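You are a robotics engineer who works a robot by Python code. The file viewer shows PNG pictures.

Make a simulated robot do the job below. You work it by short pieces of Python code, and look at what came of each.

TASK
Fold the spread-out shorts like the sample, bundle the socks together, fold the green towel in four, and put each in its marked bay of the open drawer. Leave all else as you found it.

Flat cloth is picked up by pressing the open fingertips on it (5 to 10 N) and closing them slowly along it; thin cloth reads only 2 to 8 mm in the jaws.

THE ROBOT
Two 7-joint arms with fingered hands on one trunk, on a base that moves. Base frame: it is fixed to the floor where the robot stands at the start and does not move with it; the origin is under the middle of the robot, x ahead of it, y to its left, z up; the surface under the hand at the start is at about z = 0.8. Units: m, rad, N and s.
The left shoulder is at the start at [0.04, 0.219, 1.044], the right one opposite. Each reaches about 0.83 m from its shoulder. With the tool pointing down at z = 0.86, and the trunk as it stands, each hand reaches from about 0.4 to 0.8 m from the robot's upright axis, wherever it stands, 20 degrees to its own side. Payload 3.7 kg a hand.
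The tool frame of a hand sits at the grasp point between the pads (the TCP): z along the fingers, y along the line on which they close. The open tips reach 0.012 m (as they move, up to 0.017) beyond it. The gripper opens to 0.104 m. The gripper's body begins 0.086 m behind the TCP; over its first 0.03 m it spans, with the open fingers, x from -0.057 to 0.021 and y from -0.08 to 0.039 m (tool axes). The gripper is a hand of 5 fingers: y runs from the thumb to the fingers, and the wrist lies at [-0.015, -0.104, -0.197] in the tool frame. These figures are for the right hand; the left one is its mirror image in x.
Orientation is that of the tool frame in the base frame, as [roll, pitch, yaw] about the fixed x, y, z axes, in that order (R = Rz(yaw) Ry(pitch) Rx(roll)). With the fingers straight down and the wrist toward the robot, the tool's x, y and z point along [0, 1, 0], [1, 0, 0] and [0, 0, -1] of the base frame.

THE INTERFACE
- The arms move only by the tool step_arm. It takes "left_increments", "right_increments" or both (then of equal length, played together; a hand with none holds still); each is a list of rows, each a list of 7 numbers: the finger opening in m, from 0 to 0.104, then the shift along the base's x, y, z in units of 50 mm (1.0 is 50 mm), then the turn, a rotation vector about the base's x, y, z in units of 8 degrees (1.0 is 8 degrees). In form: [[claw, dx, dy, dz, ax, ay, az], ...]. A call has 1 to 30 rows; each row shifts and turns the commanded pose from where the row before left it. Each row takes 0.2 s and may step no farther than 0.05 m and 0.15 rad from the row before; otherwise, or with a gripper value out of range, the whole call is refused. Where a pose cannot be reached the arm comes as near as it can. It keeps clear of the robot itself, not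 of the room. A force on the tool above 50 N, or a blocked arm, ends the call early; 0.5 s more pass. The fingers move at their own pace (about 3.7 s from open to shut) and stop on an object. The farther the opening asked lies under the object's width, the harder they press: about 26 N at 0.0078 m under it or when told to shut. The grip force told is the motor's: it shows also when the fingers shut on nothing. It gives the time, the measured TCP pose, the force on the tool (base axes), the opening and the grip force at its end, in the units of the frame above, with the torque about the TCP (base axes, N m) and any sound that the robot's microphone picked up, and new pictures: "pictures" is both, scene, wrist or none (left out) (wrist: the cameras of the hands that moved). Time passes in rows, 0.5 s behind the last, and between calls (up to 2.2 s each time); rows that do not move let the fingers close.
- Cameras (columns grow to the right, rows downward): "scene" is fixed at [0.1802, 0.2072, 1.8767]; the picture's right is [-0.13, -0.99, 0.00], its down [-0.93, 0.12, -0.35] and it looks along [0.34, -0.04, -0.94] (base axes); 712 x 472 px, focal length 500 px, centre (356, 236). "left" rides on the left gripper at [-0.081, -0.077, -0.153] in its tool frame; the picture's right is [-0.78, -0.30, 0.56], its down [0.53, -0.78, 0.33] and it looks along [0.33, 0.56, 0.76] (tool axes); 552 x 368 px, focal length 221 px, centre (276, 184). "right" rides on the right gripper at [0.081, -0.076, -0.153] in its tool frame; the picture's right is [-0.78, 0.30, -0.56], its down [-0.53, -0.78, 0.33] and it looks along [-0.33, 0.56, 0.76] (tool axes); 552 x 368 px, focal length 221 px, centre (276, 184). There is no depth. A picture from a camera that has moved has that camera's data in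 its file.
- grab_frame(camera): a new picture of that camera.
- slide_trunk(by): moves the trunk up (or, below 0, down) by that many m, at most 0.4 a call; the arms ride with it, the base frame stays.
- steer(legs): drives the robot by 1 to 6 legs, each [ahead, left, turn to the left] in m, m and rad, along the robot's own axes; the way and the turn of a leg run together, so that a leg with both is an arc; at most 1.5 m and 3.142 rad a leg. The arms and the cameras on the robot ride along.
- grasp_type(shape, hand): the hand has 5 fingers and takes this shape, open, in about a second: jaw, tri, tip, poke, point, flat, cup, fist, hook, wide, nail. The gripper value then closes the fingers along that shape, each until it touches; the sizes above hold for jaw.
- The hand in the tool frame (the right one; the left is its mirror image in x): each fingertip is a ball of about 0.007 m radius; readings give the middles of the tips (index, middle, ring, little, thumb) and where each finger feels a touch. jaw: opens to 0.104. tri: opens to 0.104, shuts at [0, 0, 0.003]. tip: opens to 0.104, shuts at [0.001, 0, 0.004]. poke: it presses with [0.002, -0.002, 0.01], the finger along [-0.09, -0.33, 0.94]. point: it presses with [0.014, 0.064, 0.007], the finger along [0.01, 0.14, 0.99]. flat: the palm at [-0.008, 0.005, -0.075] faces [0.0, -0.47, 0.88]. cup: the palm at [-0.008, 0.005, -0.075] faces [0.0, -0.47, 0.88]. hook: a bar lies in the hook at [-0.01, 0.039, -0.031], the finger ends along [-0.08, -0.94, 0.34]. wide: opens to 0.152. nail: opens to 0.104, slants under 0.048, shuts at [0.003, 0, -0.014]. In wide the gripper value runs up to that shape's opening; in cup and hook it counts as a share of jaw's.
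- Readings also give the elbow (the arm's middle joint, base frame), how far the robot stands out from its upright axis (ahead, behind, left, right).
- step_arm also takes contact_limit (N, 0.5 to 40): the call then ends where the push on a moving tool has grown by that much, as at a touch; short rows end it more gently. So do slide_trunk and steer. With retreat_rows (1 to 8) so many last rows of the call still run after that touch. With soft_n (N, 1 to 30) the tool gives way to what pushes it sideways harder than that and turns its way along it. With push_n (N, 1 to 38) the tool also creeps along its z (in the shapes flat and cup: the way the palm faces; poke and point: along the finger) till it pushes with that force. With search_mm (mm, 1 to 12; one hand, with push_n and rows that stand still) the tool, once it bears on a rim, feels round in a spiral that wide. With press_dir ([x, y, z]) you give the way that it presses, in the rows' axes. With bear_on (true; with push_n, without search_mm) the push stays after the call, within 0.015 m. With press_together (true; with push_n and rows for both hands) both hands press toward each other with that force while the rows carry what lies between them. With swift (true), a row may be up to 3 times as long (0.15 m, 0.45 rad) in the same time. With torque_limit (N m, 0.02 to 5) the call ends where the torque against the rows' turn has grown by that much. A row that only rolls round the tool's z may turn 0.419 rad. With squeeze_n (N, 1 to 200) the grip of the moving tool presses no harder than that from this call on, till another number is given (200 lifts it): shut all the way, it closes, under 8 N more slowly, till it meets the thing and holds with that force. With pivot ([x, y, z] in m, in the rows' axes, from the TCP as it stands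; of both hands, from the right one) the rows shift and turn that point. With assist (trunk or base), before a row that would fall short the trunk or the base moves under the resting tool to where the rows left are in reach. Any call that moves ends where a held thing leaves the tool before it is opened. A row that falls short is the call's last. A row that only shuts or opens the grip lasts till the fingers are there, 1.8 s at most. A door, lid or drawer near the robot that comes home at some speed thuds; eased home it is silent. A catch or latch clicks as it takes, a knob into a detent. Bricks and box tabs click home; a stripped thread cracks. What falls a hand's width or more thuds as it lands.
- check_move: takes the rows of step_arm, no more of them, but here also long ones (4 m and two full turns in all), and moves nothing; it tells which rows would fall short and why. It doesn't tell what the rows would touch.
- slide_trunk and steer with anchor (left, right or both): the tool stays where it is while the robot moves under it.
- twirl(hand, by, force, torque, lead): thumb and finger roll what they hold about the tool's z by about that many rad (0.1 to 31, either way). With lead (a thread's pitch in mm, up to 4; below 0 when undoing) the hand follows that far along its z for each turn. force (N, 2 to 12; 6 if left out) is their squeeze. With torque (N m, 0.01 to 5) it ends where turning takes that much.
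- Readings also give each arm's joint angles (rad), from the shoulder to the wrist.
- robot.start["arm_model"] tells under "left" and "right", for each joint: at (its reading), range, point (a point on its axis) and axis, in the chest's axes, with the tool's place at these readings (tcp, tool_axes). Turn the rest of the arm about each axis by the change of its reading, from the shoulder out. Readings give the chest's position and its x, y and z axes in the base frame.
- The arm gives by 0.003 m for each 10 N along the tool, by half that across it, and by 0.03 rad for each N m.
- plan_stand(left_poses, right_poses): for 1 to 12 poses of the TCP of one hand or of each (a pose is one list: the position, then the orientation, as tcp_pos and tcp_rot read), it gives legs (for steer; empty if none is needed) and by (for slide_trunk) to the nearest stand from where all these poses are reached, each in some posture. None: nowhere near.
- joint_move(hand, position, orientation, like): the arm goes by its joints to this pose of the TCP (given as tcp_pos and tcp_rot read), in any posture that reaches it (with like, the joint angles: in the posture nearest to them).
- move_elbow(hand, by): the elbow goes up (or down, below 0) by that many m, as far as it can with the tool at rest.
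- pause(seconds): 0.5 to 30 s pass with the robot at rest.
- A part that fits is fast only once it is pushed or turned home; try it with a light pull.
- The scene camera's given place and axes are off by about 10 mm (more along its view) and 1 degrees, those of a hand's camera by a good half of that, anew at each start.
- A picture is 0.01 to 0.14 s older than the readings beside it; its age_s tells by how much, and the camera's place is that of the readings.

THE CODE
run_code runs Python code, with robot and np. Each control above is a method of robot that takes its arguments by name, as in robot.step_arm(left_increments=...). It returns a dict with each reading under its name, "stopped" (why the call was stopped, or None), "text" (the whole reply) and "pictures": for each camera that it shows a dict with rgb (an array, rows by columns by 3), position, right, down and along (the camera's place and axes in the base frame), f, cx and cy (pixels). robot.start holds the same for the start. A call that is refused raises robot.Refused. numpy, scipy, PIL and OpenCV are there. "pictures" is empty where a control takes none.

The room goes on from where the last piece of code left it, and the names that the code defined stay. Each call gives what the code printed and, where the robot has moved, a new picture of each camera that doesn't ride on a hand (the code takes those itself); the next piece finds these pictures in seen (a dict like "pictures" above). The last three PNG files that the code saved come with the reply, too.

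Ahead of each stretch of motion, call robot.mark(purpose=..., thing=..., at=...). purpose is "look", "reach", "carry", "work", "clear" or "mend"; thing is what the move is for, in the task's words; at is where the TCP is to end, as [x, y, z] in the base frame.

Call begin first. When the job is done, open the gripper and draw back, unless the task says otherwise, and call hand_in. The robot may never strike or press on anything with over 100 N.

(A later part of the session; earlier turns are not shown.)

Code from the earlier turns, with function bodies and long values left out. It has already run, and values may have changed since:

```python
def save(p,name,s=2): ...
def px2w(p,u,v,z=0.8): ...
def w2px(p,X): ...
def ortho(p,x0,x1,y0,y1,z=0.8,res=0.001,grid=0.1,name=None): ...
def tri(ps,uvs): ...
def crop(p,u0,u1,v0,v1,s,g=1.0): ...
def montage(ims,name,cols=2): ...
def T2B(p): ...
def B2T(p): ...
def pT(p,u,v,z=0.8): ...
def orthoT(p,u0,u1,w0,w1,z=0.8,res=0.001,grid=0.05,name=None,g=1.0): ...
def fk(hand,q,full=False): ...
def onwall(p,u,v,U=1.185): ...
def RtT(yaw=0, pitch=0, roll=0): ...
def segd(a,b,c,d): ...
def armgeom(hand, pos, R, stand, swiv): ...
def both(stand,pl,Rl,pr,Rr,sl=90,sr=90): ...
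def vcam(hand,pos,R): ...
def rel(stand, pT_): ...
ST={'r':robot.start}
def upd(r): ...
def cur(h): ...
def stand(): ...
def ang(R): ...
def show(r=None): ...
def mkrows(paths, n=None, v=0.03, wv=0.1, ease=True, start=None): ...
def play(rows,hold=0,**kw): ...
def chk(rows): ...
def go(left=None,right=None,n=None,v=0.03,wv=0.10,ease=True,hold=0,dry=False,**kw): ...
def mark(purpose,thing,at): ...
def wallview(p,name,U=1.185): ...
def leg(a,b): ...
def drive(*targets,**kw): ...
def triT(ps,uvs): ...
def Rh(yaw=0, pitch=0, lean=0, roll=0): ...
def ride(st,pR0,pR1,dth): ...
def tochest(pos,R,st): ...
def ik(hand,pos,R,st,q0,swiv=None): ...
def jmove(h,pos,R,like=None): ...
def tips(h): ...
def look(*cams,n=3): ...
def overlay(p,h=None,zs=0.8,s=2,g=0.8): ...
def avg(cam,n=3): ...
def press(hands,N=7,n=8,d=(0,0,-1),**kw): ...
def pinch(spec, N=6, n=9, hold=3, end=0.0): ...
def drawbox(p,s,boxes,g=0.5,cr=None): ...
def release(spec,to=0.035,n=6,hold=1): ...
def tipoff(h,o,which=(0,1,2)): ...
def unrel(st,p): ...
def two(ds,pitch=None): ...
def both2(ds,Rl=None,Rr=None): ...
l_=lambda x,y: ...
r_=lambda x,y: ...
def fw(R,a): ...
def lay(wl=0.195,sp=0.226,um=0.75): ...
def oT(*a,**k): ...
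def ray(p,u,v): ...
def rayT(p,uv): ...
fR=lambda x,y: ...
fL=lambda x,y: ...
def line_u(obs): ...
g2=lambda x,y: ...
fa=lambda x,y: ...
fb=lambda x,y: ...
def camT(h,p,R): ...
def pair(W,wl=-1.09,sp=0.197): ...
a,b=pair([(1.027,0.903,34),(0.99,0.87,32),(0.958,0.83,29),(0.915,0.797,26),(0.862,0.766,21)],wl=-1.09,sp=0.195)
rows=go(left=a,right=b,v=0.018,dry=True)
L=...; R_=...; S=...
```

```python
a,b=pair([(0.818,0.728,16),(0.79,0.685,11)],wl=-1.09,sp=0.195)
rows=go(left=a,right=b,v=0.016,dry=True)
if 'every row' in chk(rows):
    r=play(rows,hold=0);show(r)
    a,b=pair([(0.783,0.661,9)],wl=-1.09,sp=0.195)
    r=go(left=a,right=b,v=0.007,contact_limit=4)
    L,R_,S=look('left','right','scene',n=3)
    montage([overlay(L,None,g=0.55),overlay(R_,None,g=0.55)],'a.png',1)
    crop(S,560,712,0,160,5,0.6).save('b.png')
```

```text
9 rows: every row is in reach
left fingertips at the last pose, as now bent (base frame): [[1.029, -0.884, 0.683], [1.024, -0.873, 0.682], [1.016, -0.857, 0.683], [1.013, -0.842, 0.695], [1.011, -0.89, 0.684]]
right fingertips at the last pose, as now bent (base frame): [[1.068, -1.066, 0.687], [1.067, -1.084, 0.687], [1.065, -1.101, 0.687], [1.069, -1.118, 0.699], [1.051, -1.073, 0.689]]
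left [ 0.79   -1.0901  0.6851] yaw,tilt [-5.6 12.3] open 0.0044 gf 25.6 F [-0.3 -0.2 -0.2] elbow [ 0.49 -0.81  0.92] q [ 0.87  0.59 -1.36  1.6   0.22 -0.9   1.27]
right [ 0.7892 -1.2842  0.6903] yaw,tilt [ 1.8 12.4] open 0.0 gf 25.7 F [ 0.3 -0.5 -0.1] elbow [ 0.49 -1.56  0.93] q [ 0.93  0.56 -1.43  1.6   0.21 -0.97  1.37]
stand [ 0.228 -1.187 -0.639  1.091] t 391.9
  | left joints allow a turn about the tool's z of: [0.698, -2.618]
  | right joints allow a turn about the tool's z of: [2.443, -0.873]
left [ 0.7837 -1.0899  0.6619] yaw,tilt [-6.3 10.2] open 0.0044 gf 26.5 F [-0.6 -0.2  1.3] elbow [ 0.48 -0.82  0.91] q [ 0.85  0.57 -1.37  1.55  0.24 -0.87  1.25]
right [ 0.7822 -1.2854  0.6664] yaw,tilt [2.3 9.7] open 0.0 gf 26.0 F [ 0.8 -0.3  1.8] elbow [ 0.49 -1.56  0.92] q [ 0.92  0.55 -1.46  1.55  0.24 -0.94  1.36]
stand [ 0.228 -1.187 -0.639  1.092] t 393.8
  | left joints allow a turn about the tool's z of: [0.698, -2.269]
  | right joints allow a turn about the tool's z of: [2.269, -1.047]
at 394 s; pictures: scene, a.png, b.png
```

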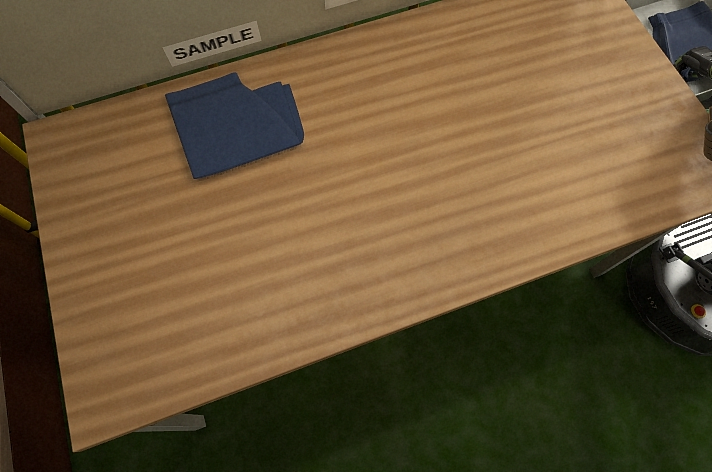

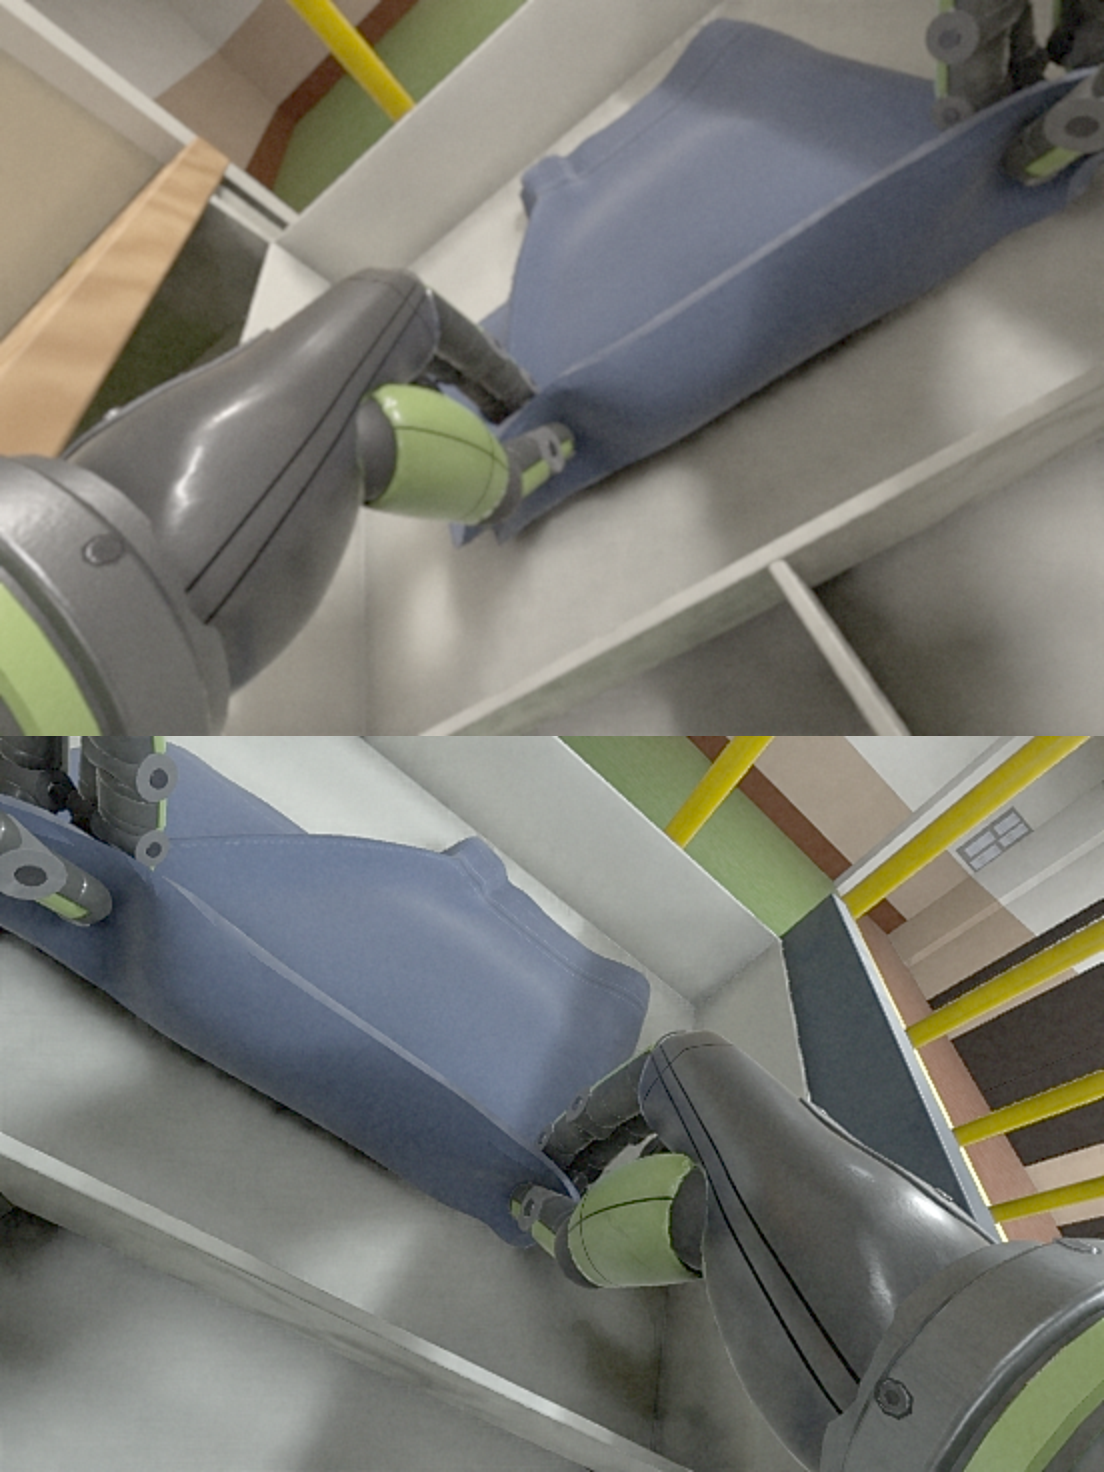

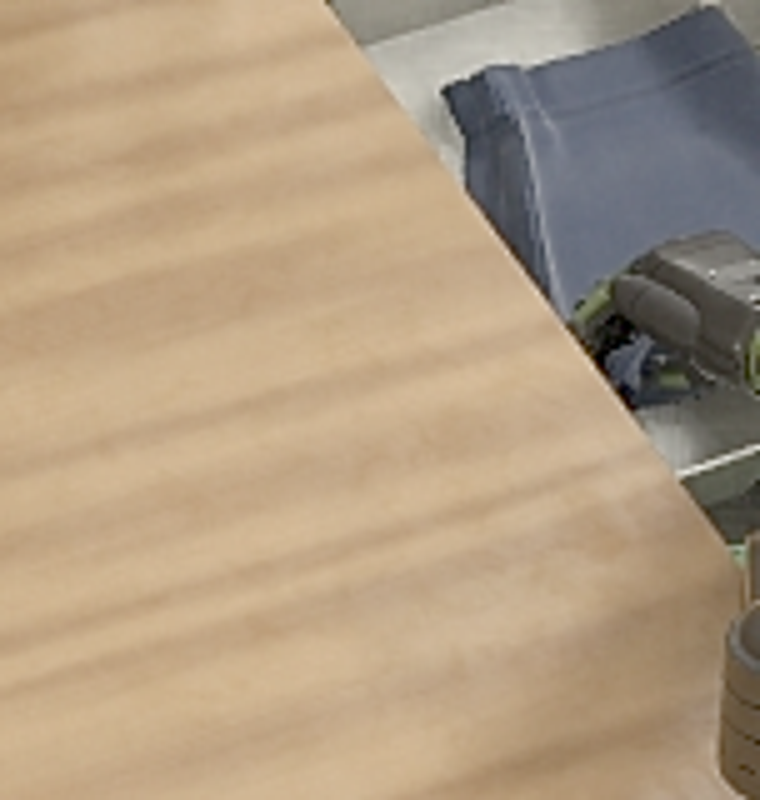

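```python
mark('clear','shorts',(0.76,-1.19,0.80))
r=release({'left':(-0.003,0,0.005),'right':(-0.003,0,0.005)},to=0.04,n=6,hold=1)
pl,Rl=cur('left');pr,Rr=cur('right')
a=[(pl+(-0.004,0,0.035),Rh(-6,4,-5),0.04),((0.775,-1.075,0.79),Rh(-6,-4,-5),0.04)]
b=[(pr+(-0.004,0,0.035),Rh(2,4,5),0.04),((0.775,-1.292,0.795),Rh(2,-4,5),0.04)]
r=go(left=a,right=b,v=0.02)
L,R_,S=look('left','right','scene',n=4)
montage([overlay(L,None,g=0.6),overlay(R_,None,g=0.6)],'a.png',1)
montage([oT(L,0.68,1.12,-1.42,-0.92,0.647,0.0006,0.05,g=0.6),oT(R_,0.68,1.12,-1.42,-0.92,0.65,0.0006,0.05,g=0.6)],'b.png',2)
crop(S,600,712,0,110,8,0.6).save('c.png')
```

```text
left [ 0.7801 -1.0894  0.6663] yaw,tilt [-6.2 10.2] open 0.0388 gf 0.1 F [-0.5 -0.1  0.2] elbow [ 0.48 -0.81  0.91] q [ 0.85  0.58 -1.37  1.58  0.24 -0.89  1.25]
right [ 0.7791 -1.2852  0.6708] yaw,tilt [2.3 9.6] open 0.0378 gf 0.1 F [-0.1 -0.4  0.6] elbow [ 0.49 -1.56  0.92] q [ 0.92  0.55 -1.45  1.58  0.24 -0.95  1.36]
stand [ 0.228 -1.187 -0.639  1.092] t 397.0
  | left joints allow a turn about the tool's z of: [0.698, -2.443]
  | right joints allow a turn about the tool's z of: [2.269, -1.047]
left [ 0.775  -1.075   0.7903] yaw,tilt [-6.   6.4] open 0.0388 gf 0.1 F [-0.5  0.1  0.4] elbow [ 0.51 -0.8   0.99] q [ 1.14  0.64 -1.3   1.7   0.8  -1.21  1.01]
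right [ 0.7747 -1.2927  0.7947] yaw,tilt [1.7 6.4] open 0.0378 gf 0.0 F [-0.4 -0.7  0.3] elbow [ 0.52 -1.57  0.99] q [ 1.19  0.6  -1.36  1.7   0.78 -1.24  1.13]
stand [ 0.228 -1.187 -0.639  1.092] t 399.1
  | left joints allow a turn about the tool's z of: [2.094, -2.269]
  | right joints allow a turn about the tool's z of: [2.269, -2.269]
at 399 s; pictures: scene, a.png, b.png, c.png
```

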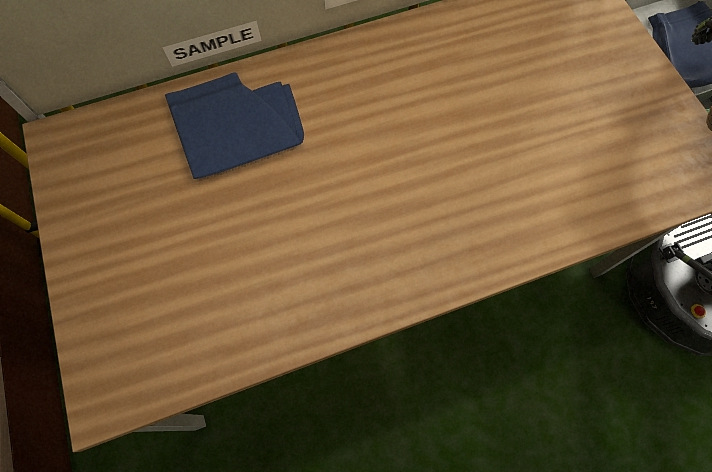

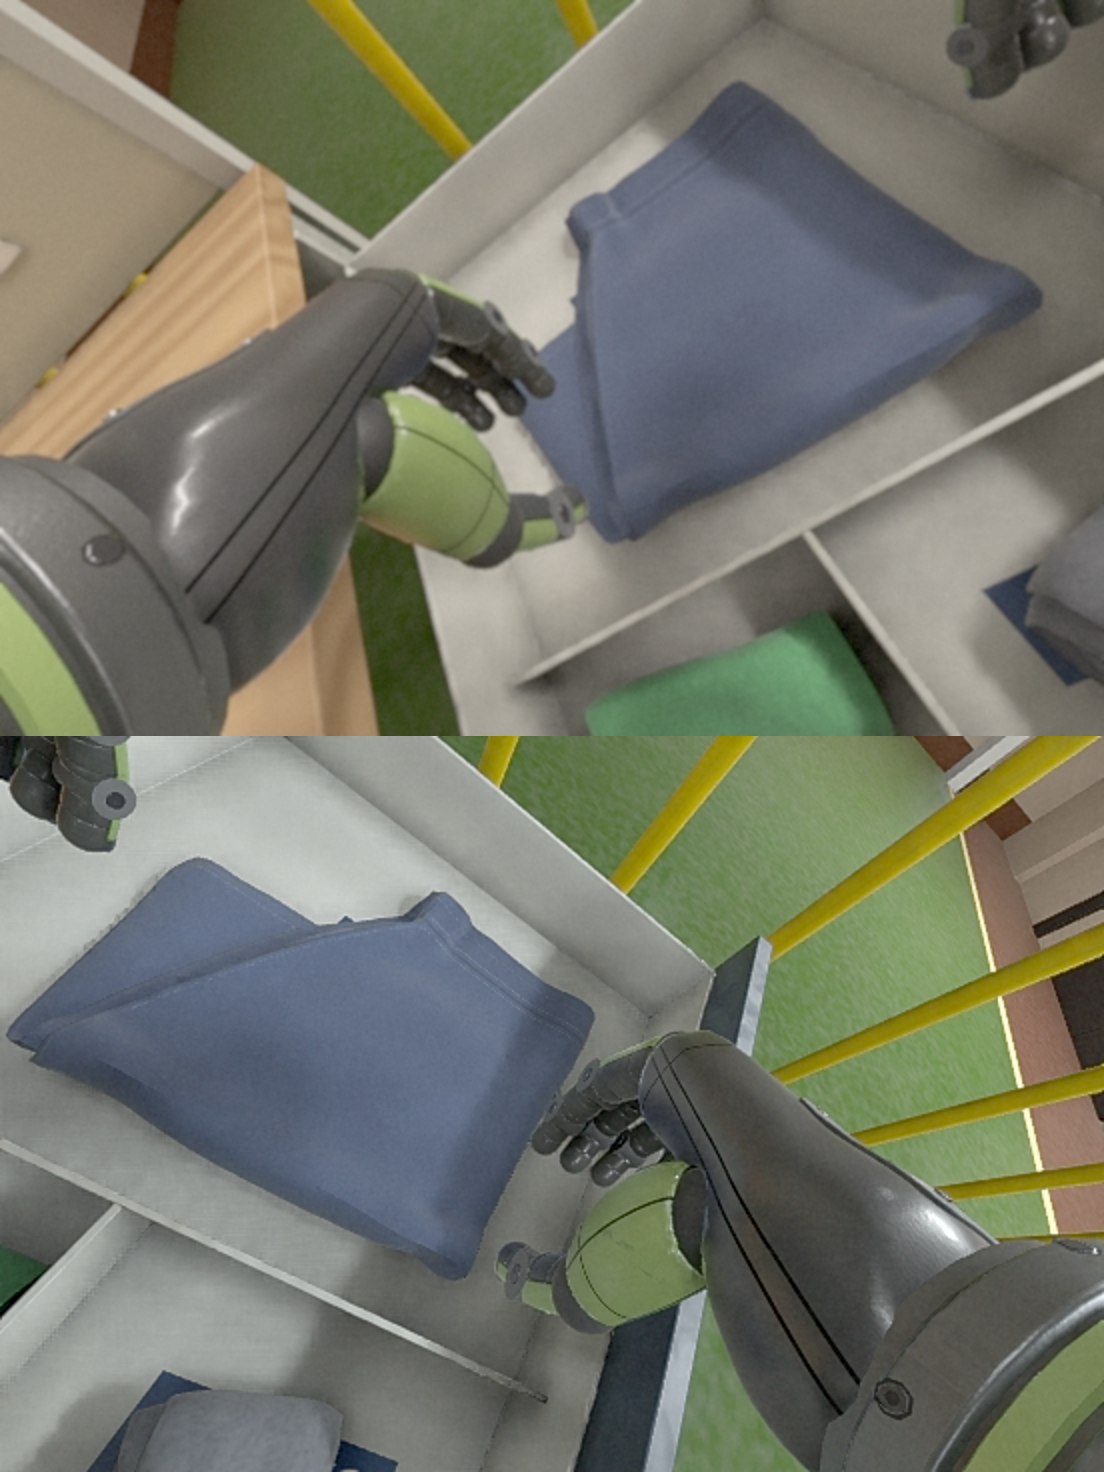

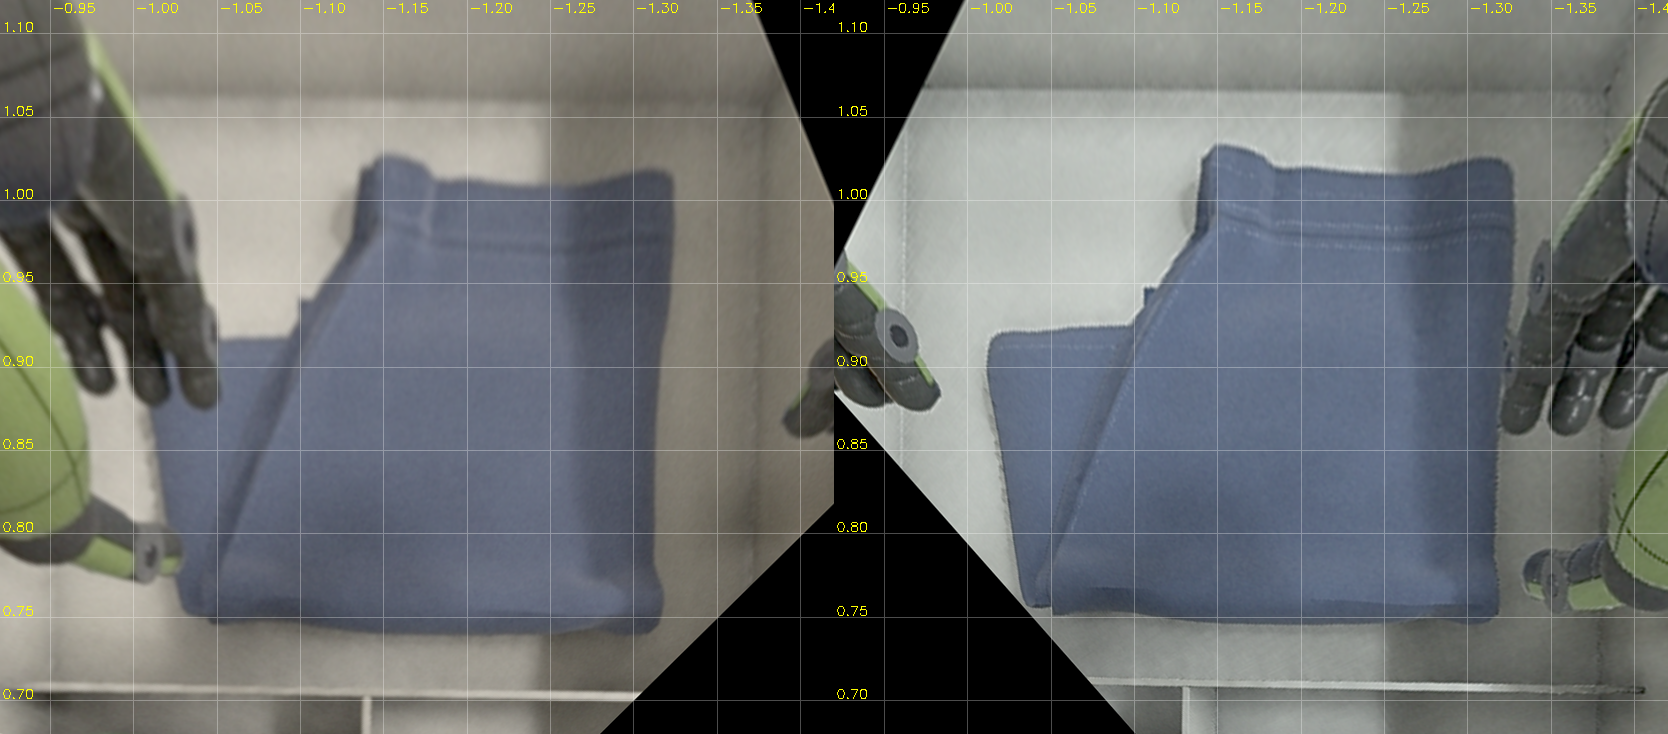

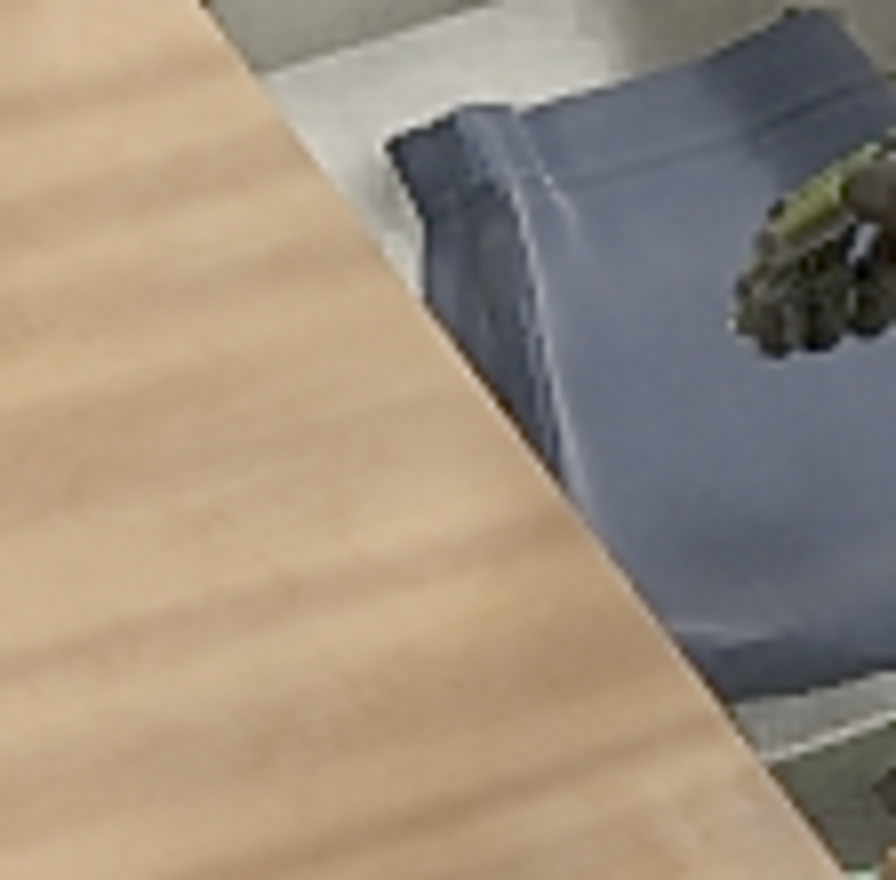

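```python
L,R_=look('left','right',n=8)
print('peeking corner at floor height',pT(R_,*g2(346,917-736),0.635),pT(L,*g2(571,298),0.635),'label corner was (0.955,-1.096)')
montage([crop(R_,0,250,45,180,6,0.6),crop(L,250,340,130,280,6,0.55)],'a.png',1)
```

```text
peeking corner at floor height [ 0.9578     -1.10111681  0.635     ] [ 0.95012735 -1.09986901  0.635     ] label corner was (0.955,-1.096)
at 399 s; pictures: a.png
```

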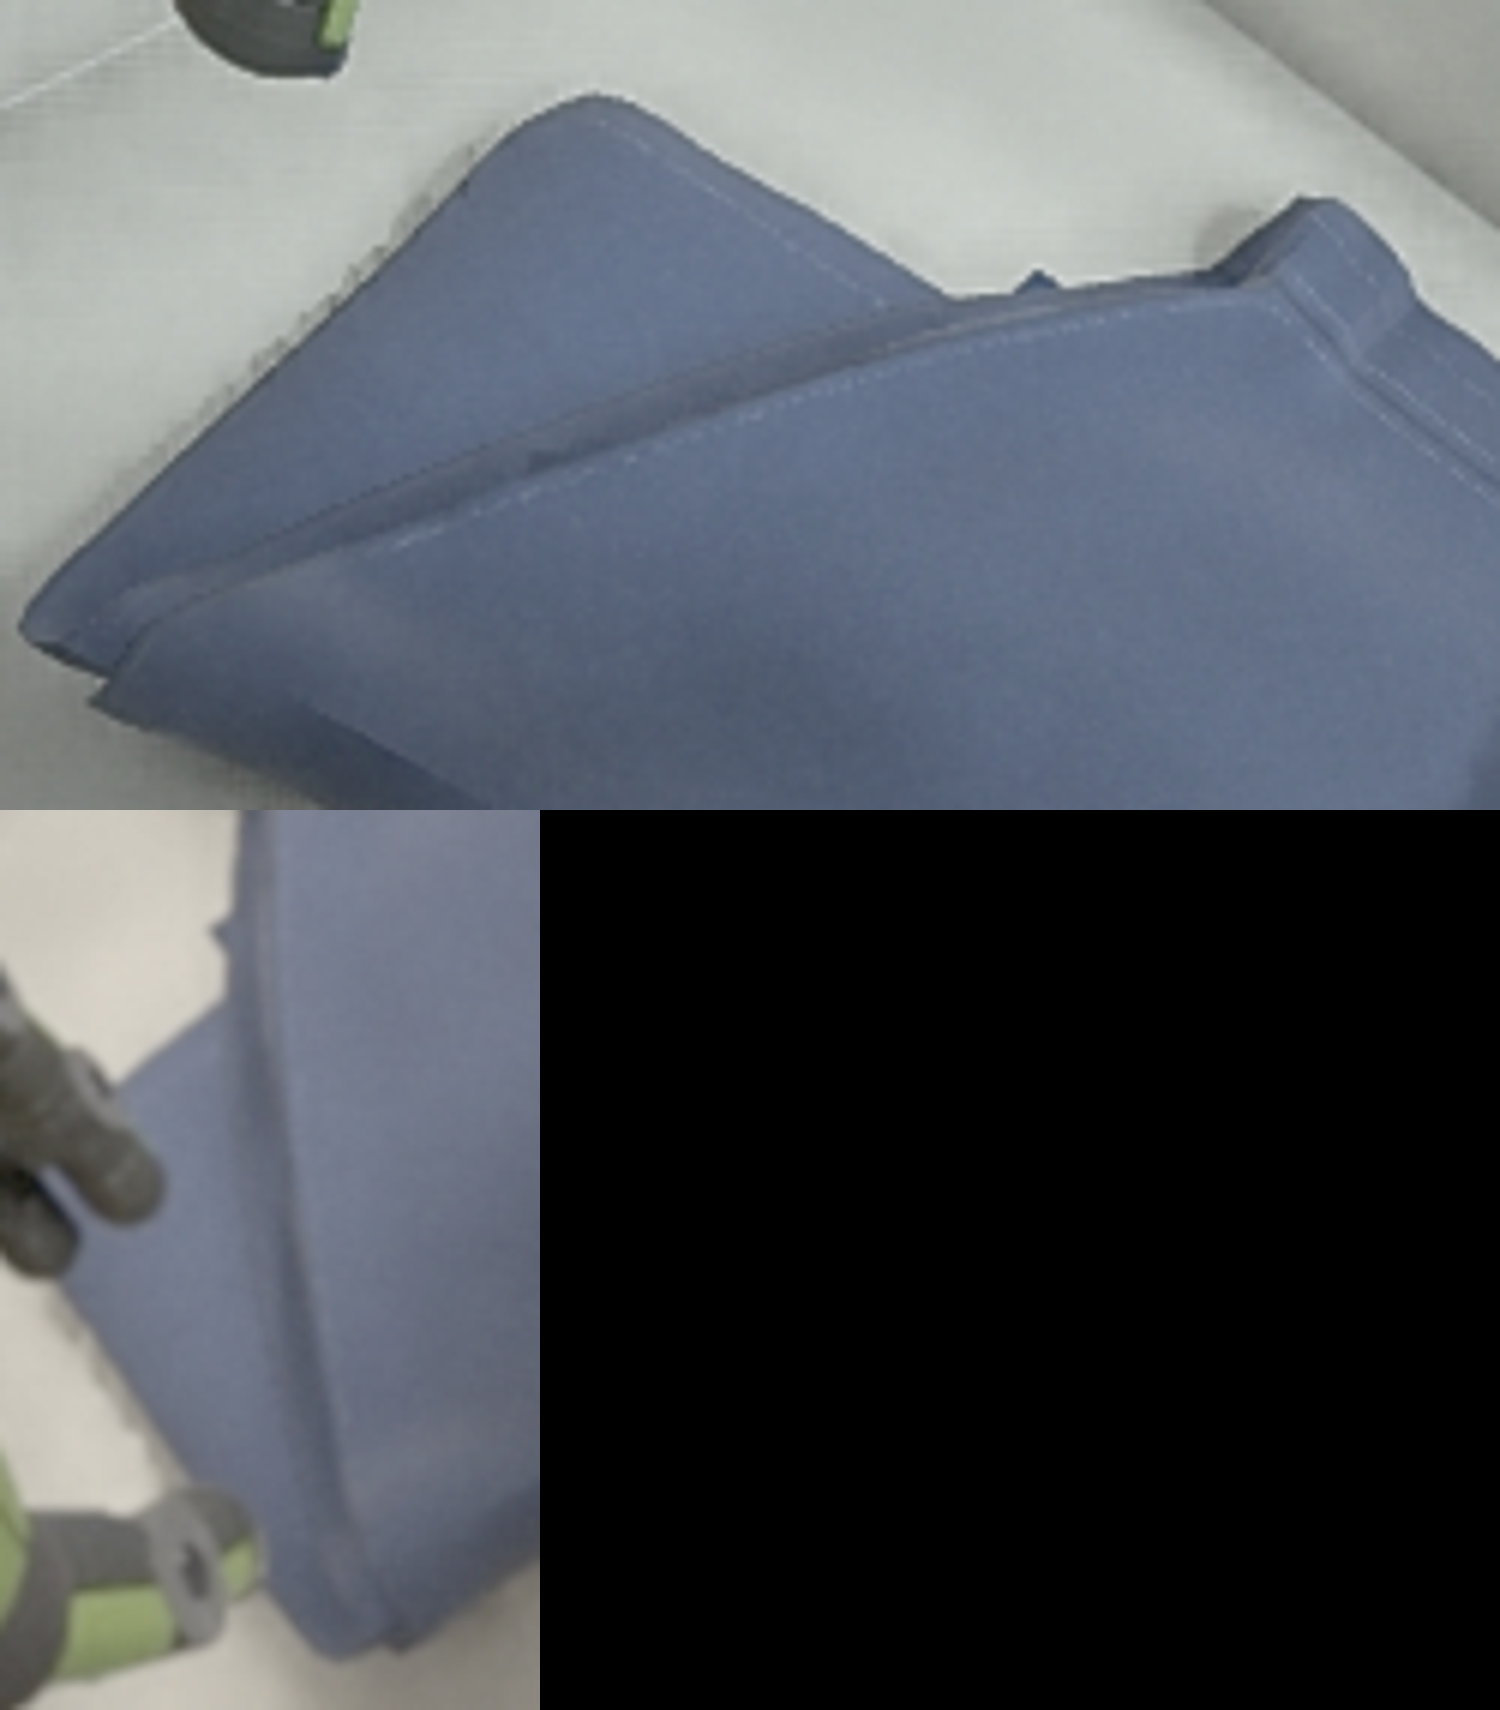

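```python
mark('clear','shorts',(0.53,-1.18,0.92))
a=[((0.735,-1.04,0.90),Rh(-12,-8,-3),0.104)]
b=[((0.735,-1.30,0.90),Rh(14,-8,3),0.104)]
rows=go(left=a,right=b,v=0.02,dry=True)
if 'every row' in chk(rows):
    r=play(rows,hold=2);show(r)
    La,Ra=look('left','right',n=4)
    r=drive((0.0,-1.187,0))
    L,R_,S=look('left','right','scene',n=6)
    montage([overlay(L,None,g=0.65),overlay(R_,None,g=0.65)],'a.png',1)
    montage([oT(L,0.42,1.12,-1.42,-0.92,0.647,0.0007,0.05,g=0.65),oT(R_,0.42,1.12,-1.42,-0.92,0.65,0.0007,0.05,g=0.65)],'b.png',2)
```

```text
9 rows: every row is in reach
left fingertips at the last pose, as now bent (base frame): [[0.975, -0.856, 0.892], [0.974, -0.839, 0.891], [0.975, -0.821, 0.893], [0.978, -0.806, 0.905], [0.92, -0.85, 0.9]]
right fingertips at the last pose, as now bent (base frame): [[1.027, -1.085, 0.893], [1.035, -1.1, 0.892], [1.044, -1.115, 0.894], [1.054, -1.127, 0.906], [0.982, -1.115, 0.901]]
left [ 0.7355 -1.0399  0.9001] yaw,tilt [-11.9   8.6] open 0.0976 gf 0.1 F [-0.7  0.3  0.3] elbow [ 0.51 -0.76  1.04] q [ 1.33  0.78 -1.2   1.87  1.12 -1.44  0.85]
right [ 0.7355 -1.2995  0.8999] yaw,tilt [14.3  8.3] open 0.0952 gf 0.1 F [-0.  -0.5  0.3] elbow [ 0.52 -1.59  1.05] q [ 1.38  0.68 -1.27  1.83  1.12 -1.41  0.88]
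stand [ 0.228 -1.187 -0.639  1.092] t 401.3
  | left_mean force: [-0.72, -0.09, 0.59]
  | right_mean force: [-0.1, -0.38, 0.35]
  | left joints allow a turn about the tool's z of: [2.443, -2.793]
  | right joints allow a turn about the tool's z of: [2.618, -2.269]
legs [[-0.228 -0.001  0.011]]
left [ 0.5025 -1.0354  0.8998] yaw,tilt [-11.3   8.6] open 0.0976 gf 0.2 F [-0.5  0.2  0.3] elbow [ 0.27 -0.76  1.04] q [ 1.33  0.78 -1.2   1.87  1.12 -1.44  0.85]
right [ 0.5048 -1.2951  0.9001] yaw,tilt [14.8  8.5] open 0.0952 gf 0.1 F [ 0.2 -0.   0.2] elbow [ 0.29 -1.59  1.05] q [ 1.38  0.67 -1.27  1.83  1.12 -1.41  0.88]
stand [-0.007 -1.188 -0.18   1.092] t 405.0
at 408 s; pictures: scene, a.png, b.png
```

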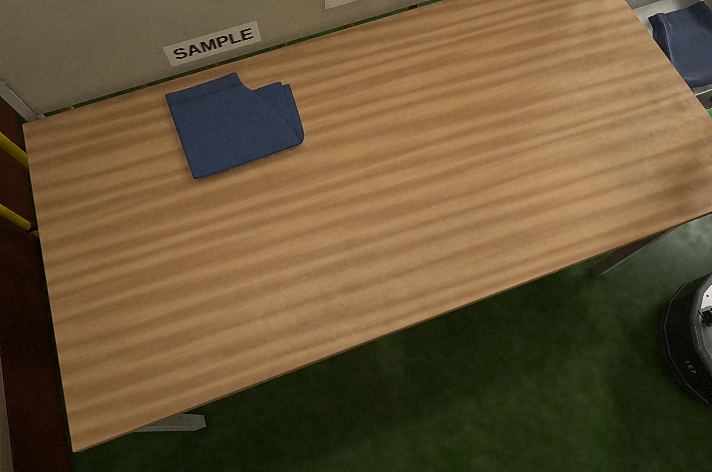

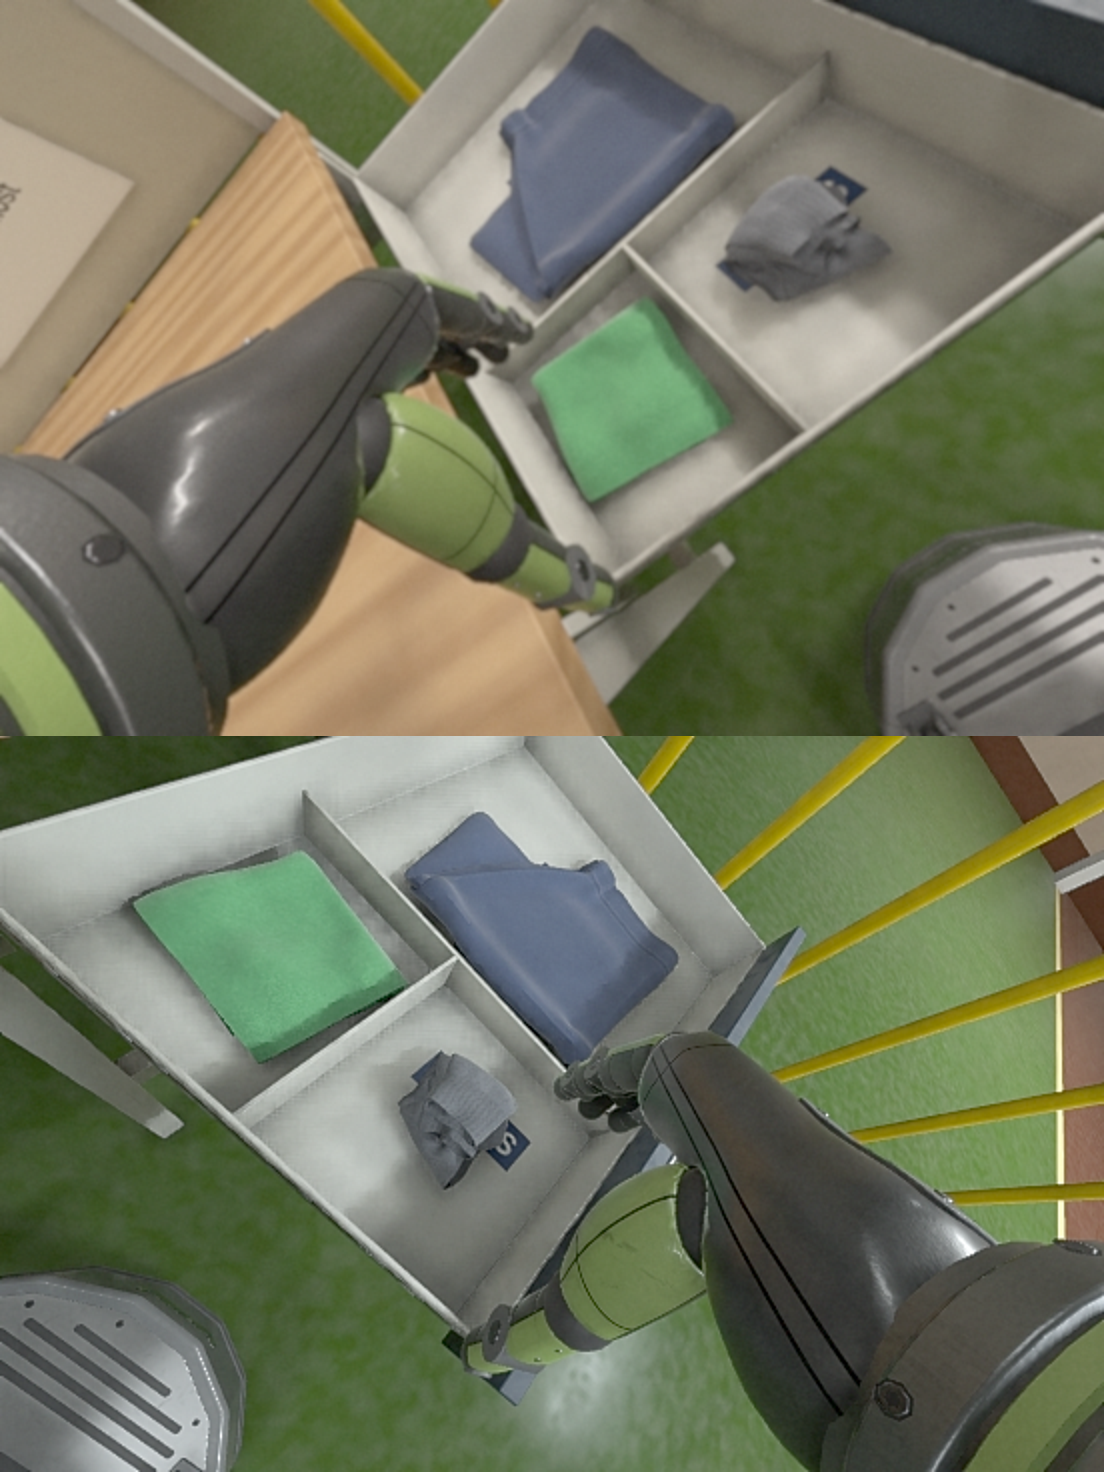

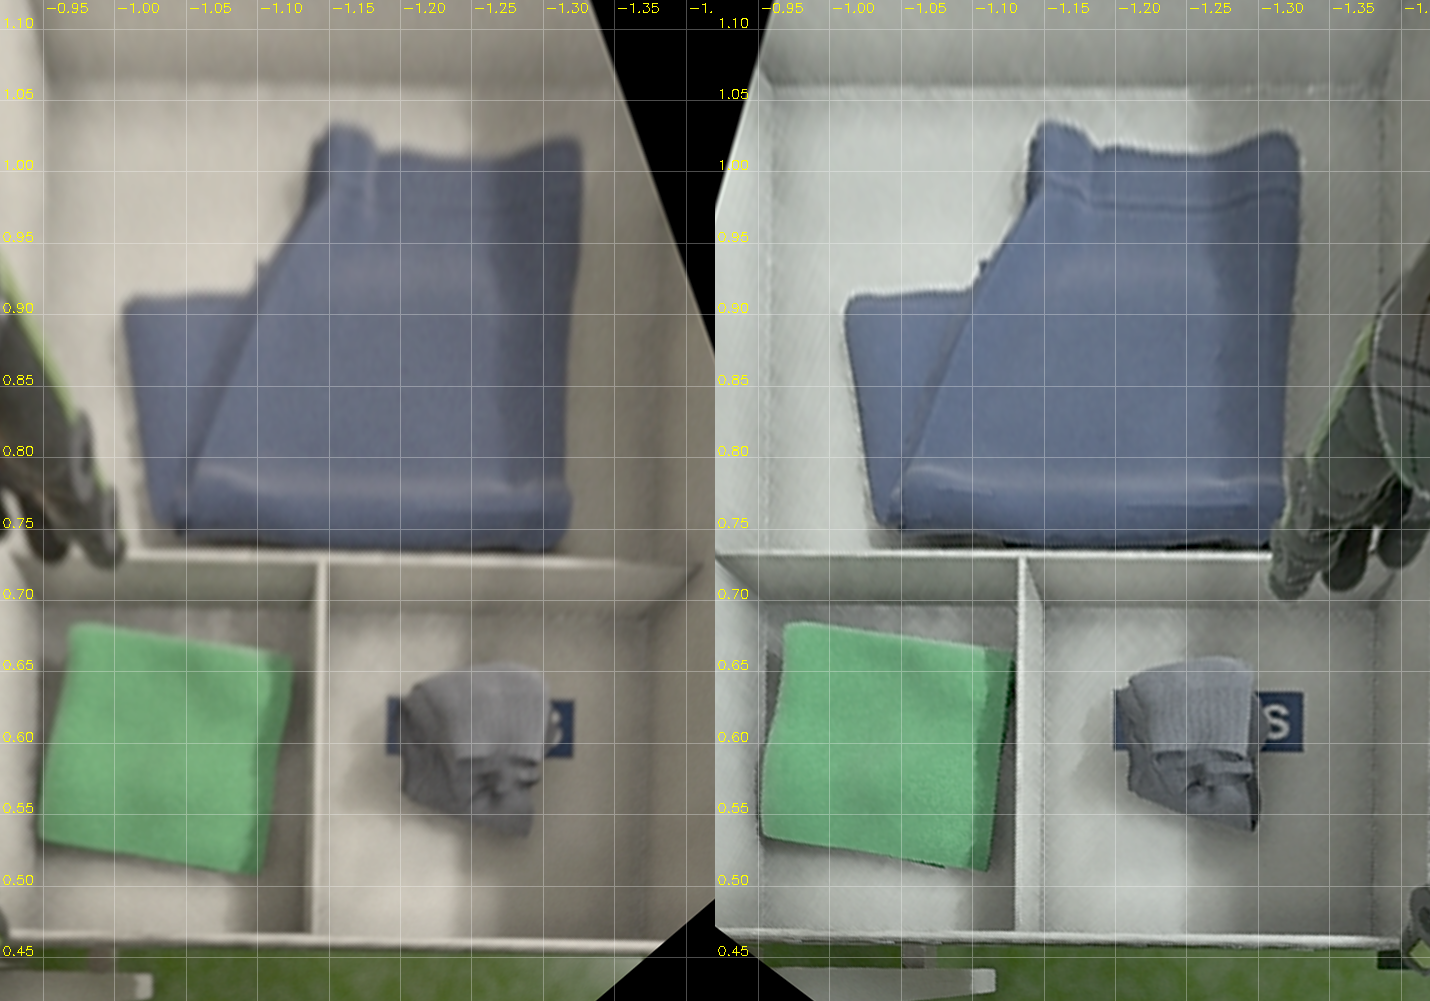

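```python
S0=robot.start['pictures']['scene']
montage([crop(R_,55,215,45,175,6,0.6),crop(R_,190,275,148,235,9,0.5),crop(S0,150,320,60,195,5,0.7),crop(S,150,320,60,195,5,0.7)],'a.png',2)
print(ST['r']['left_opening'],ST['r']['right_opening'])
```

```text
0.0976 0.0952
at 408 s; pictures: a.png
```

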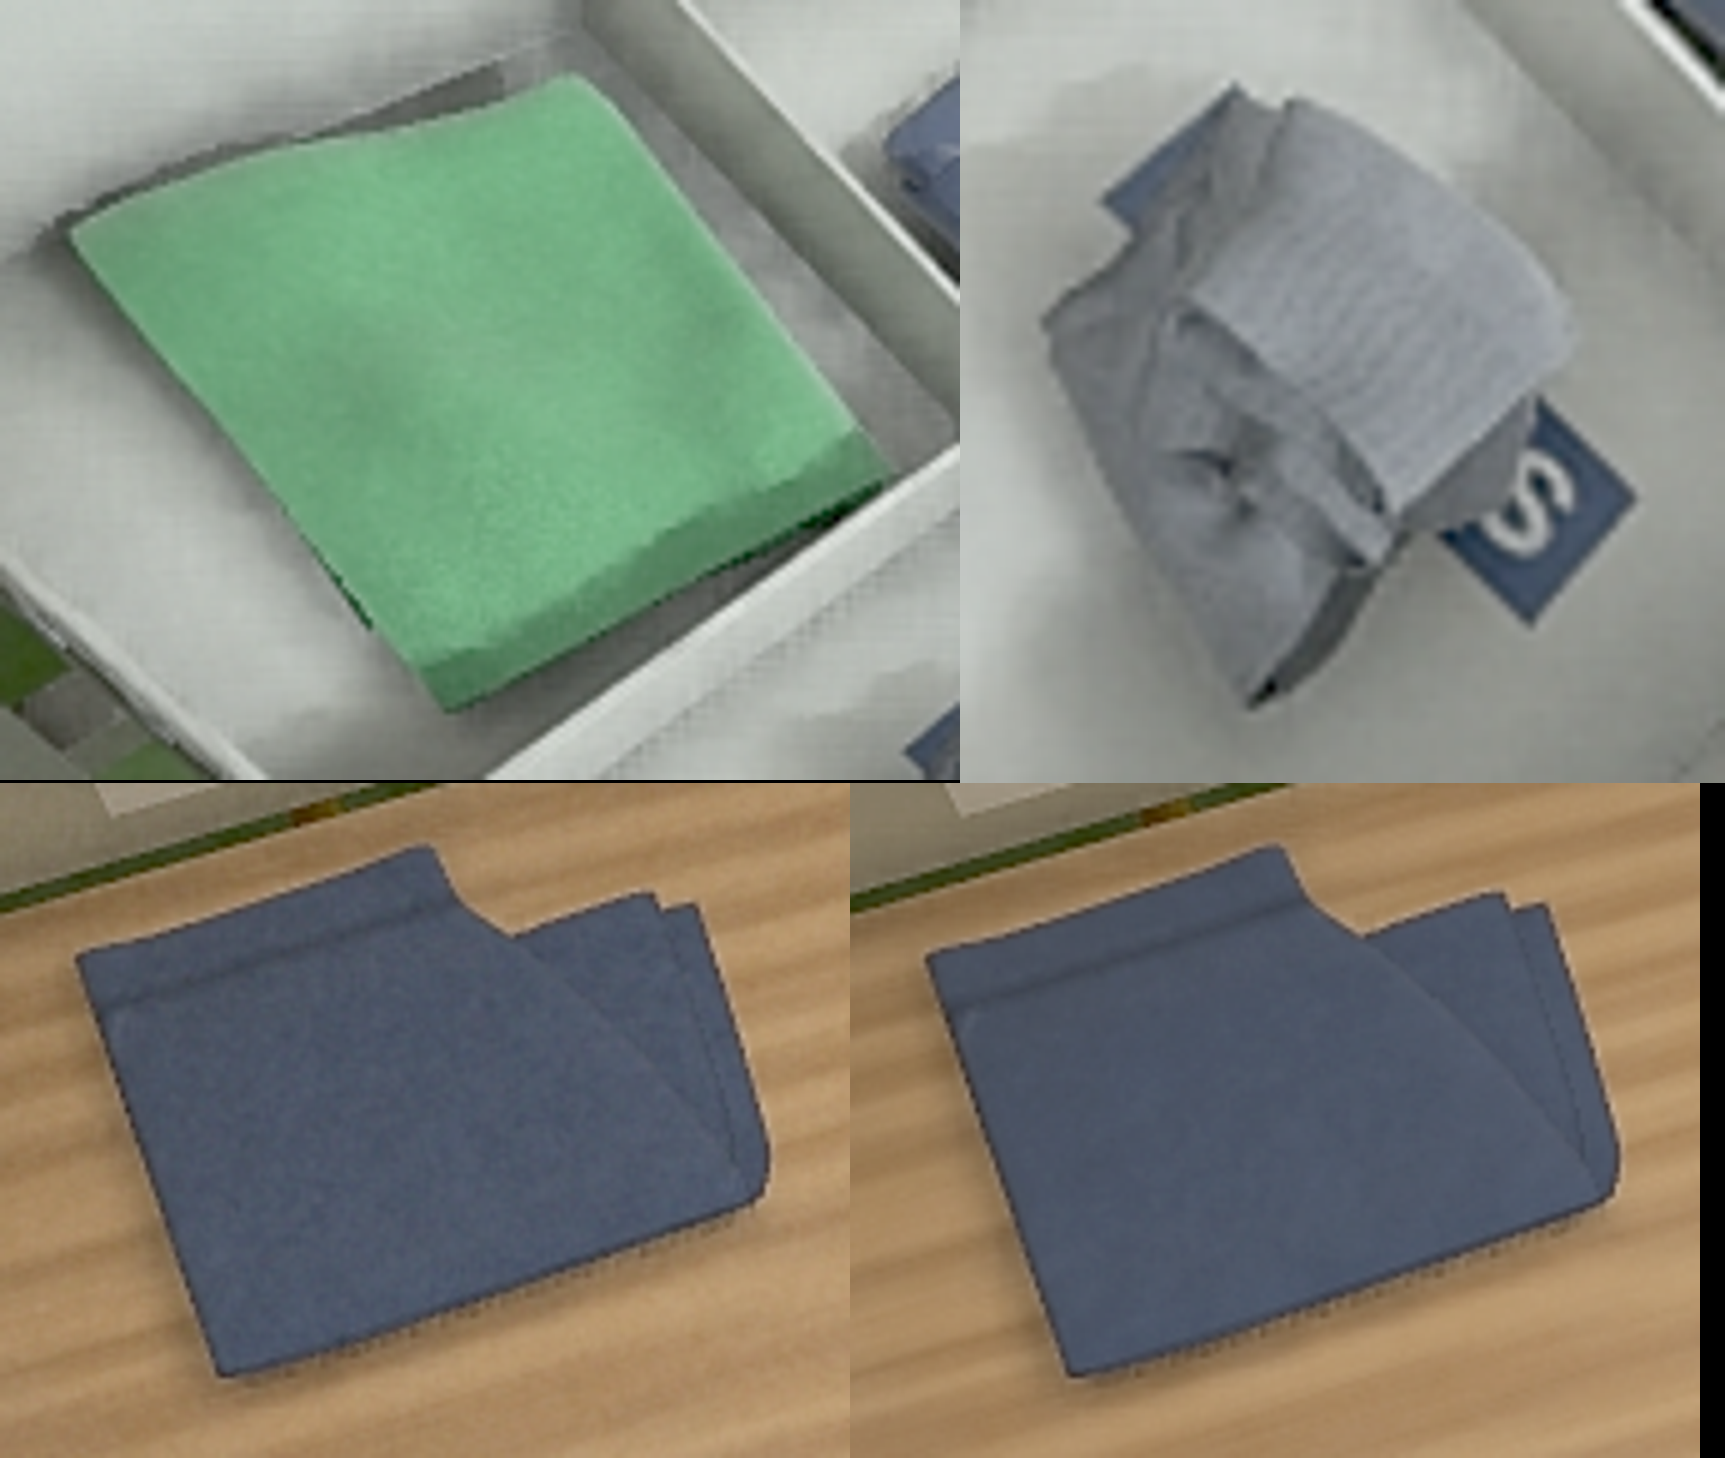

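Request:
hand_in()

```text
Handed in.
```

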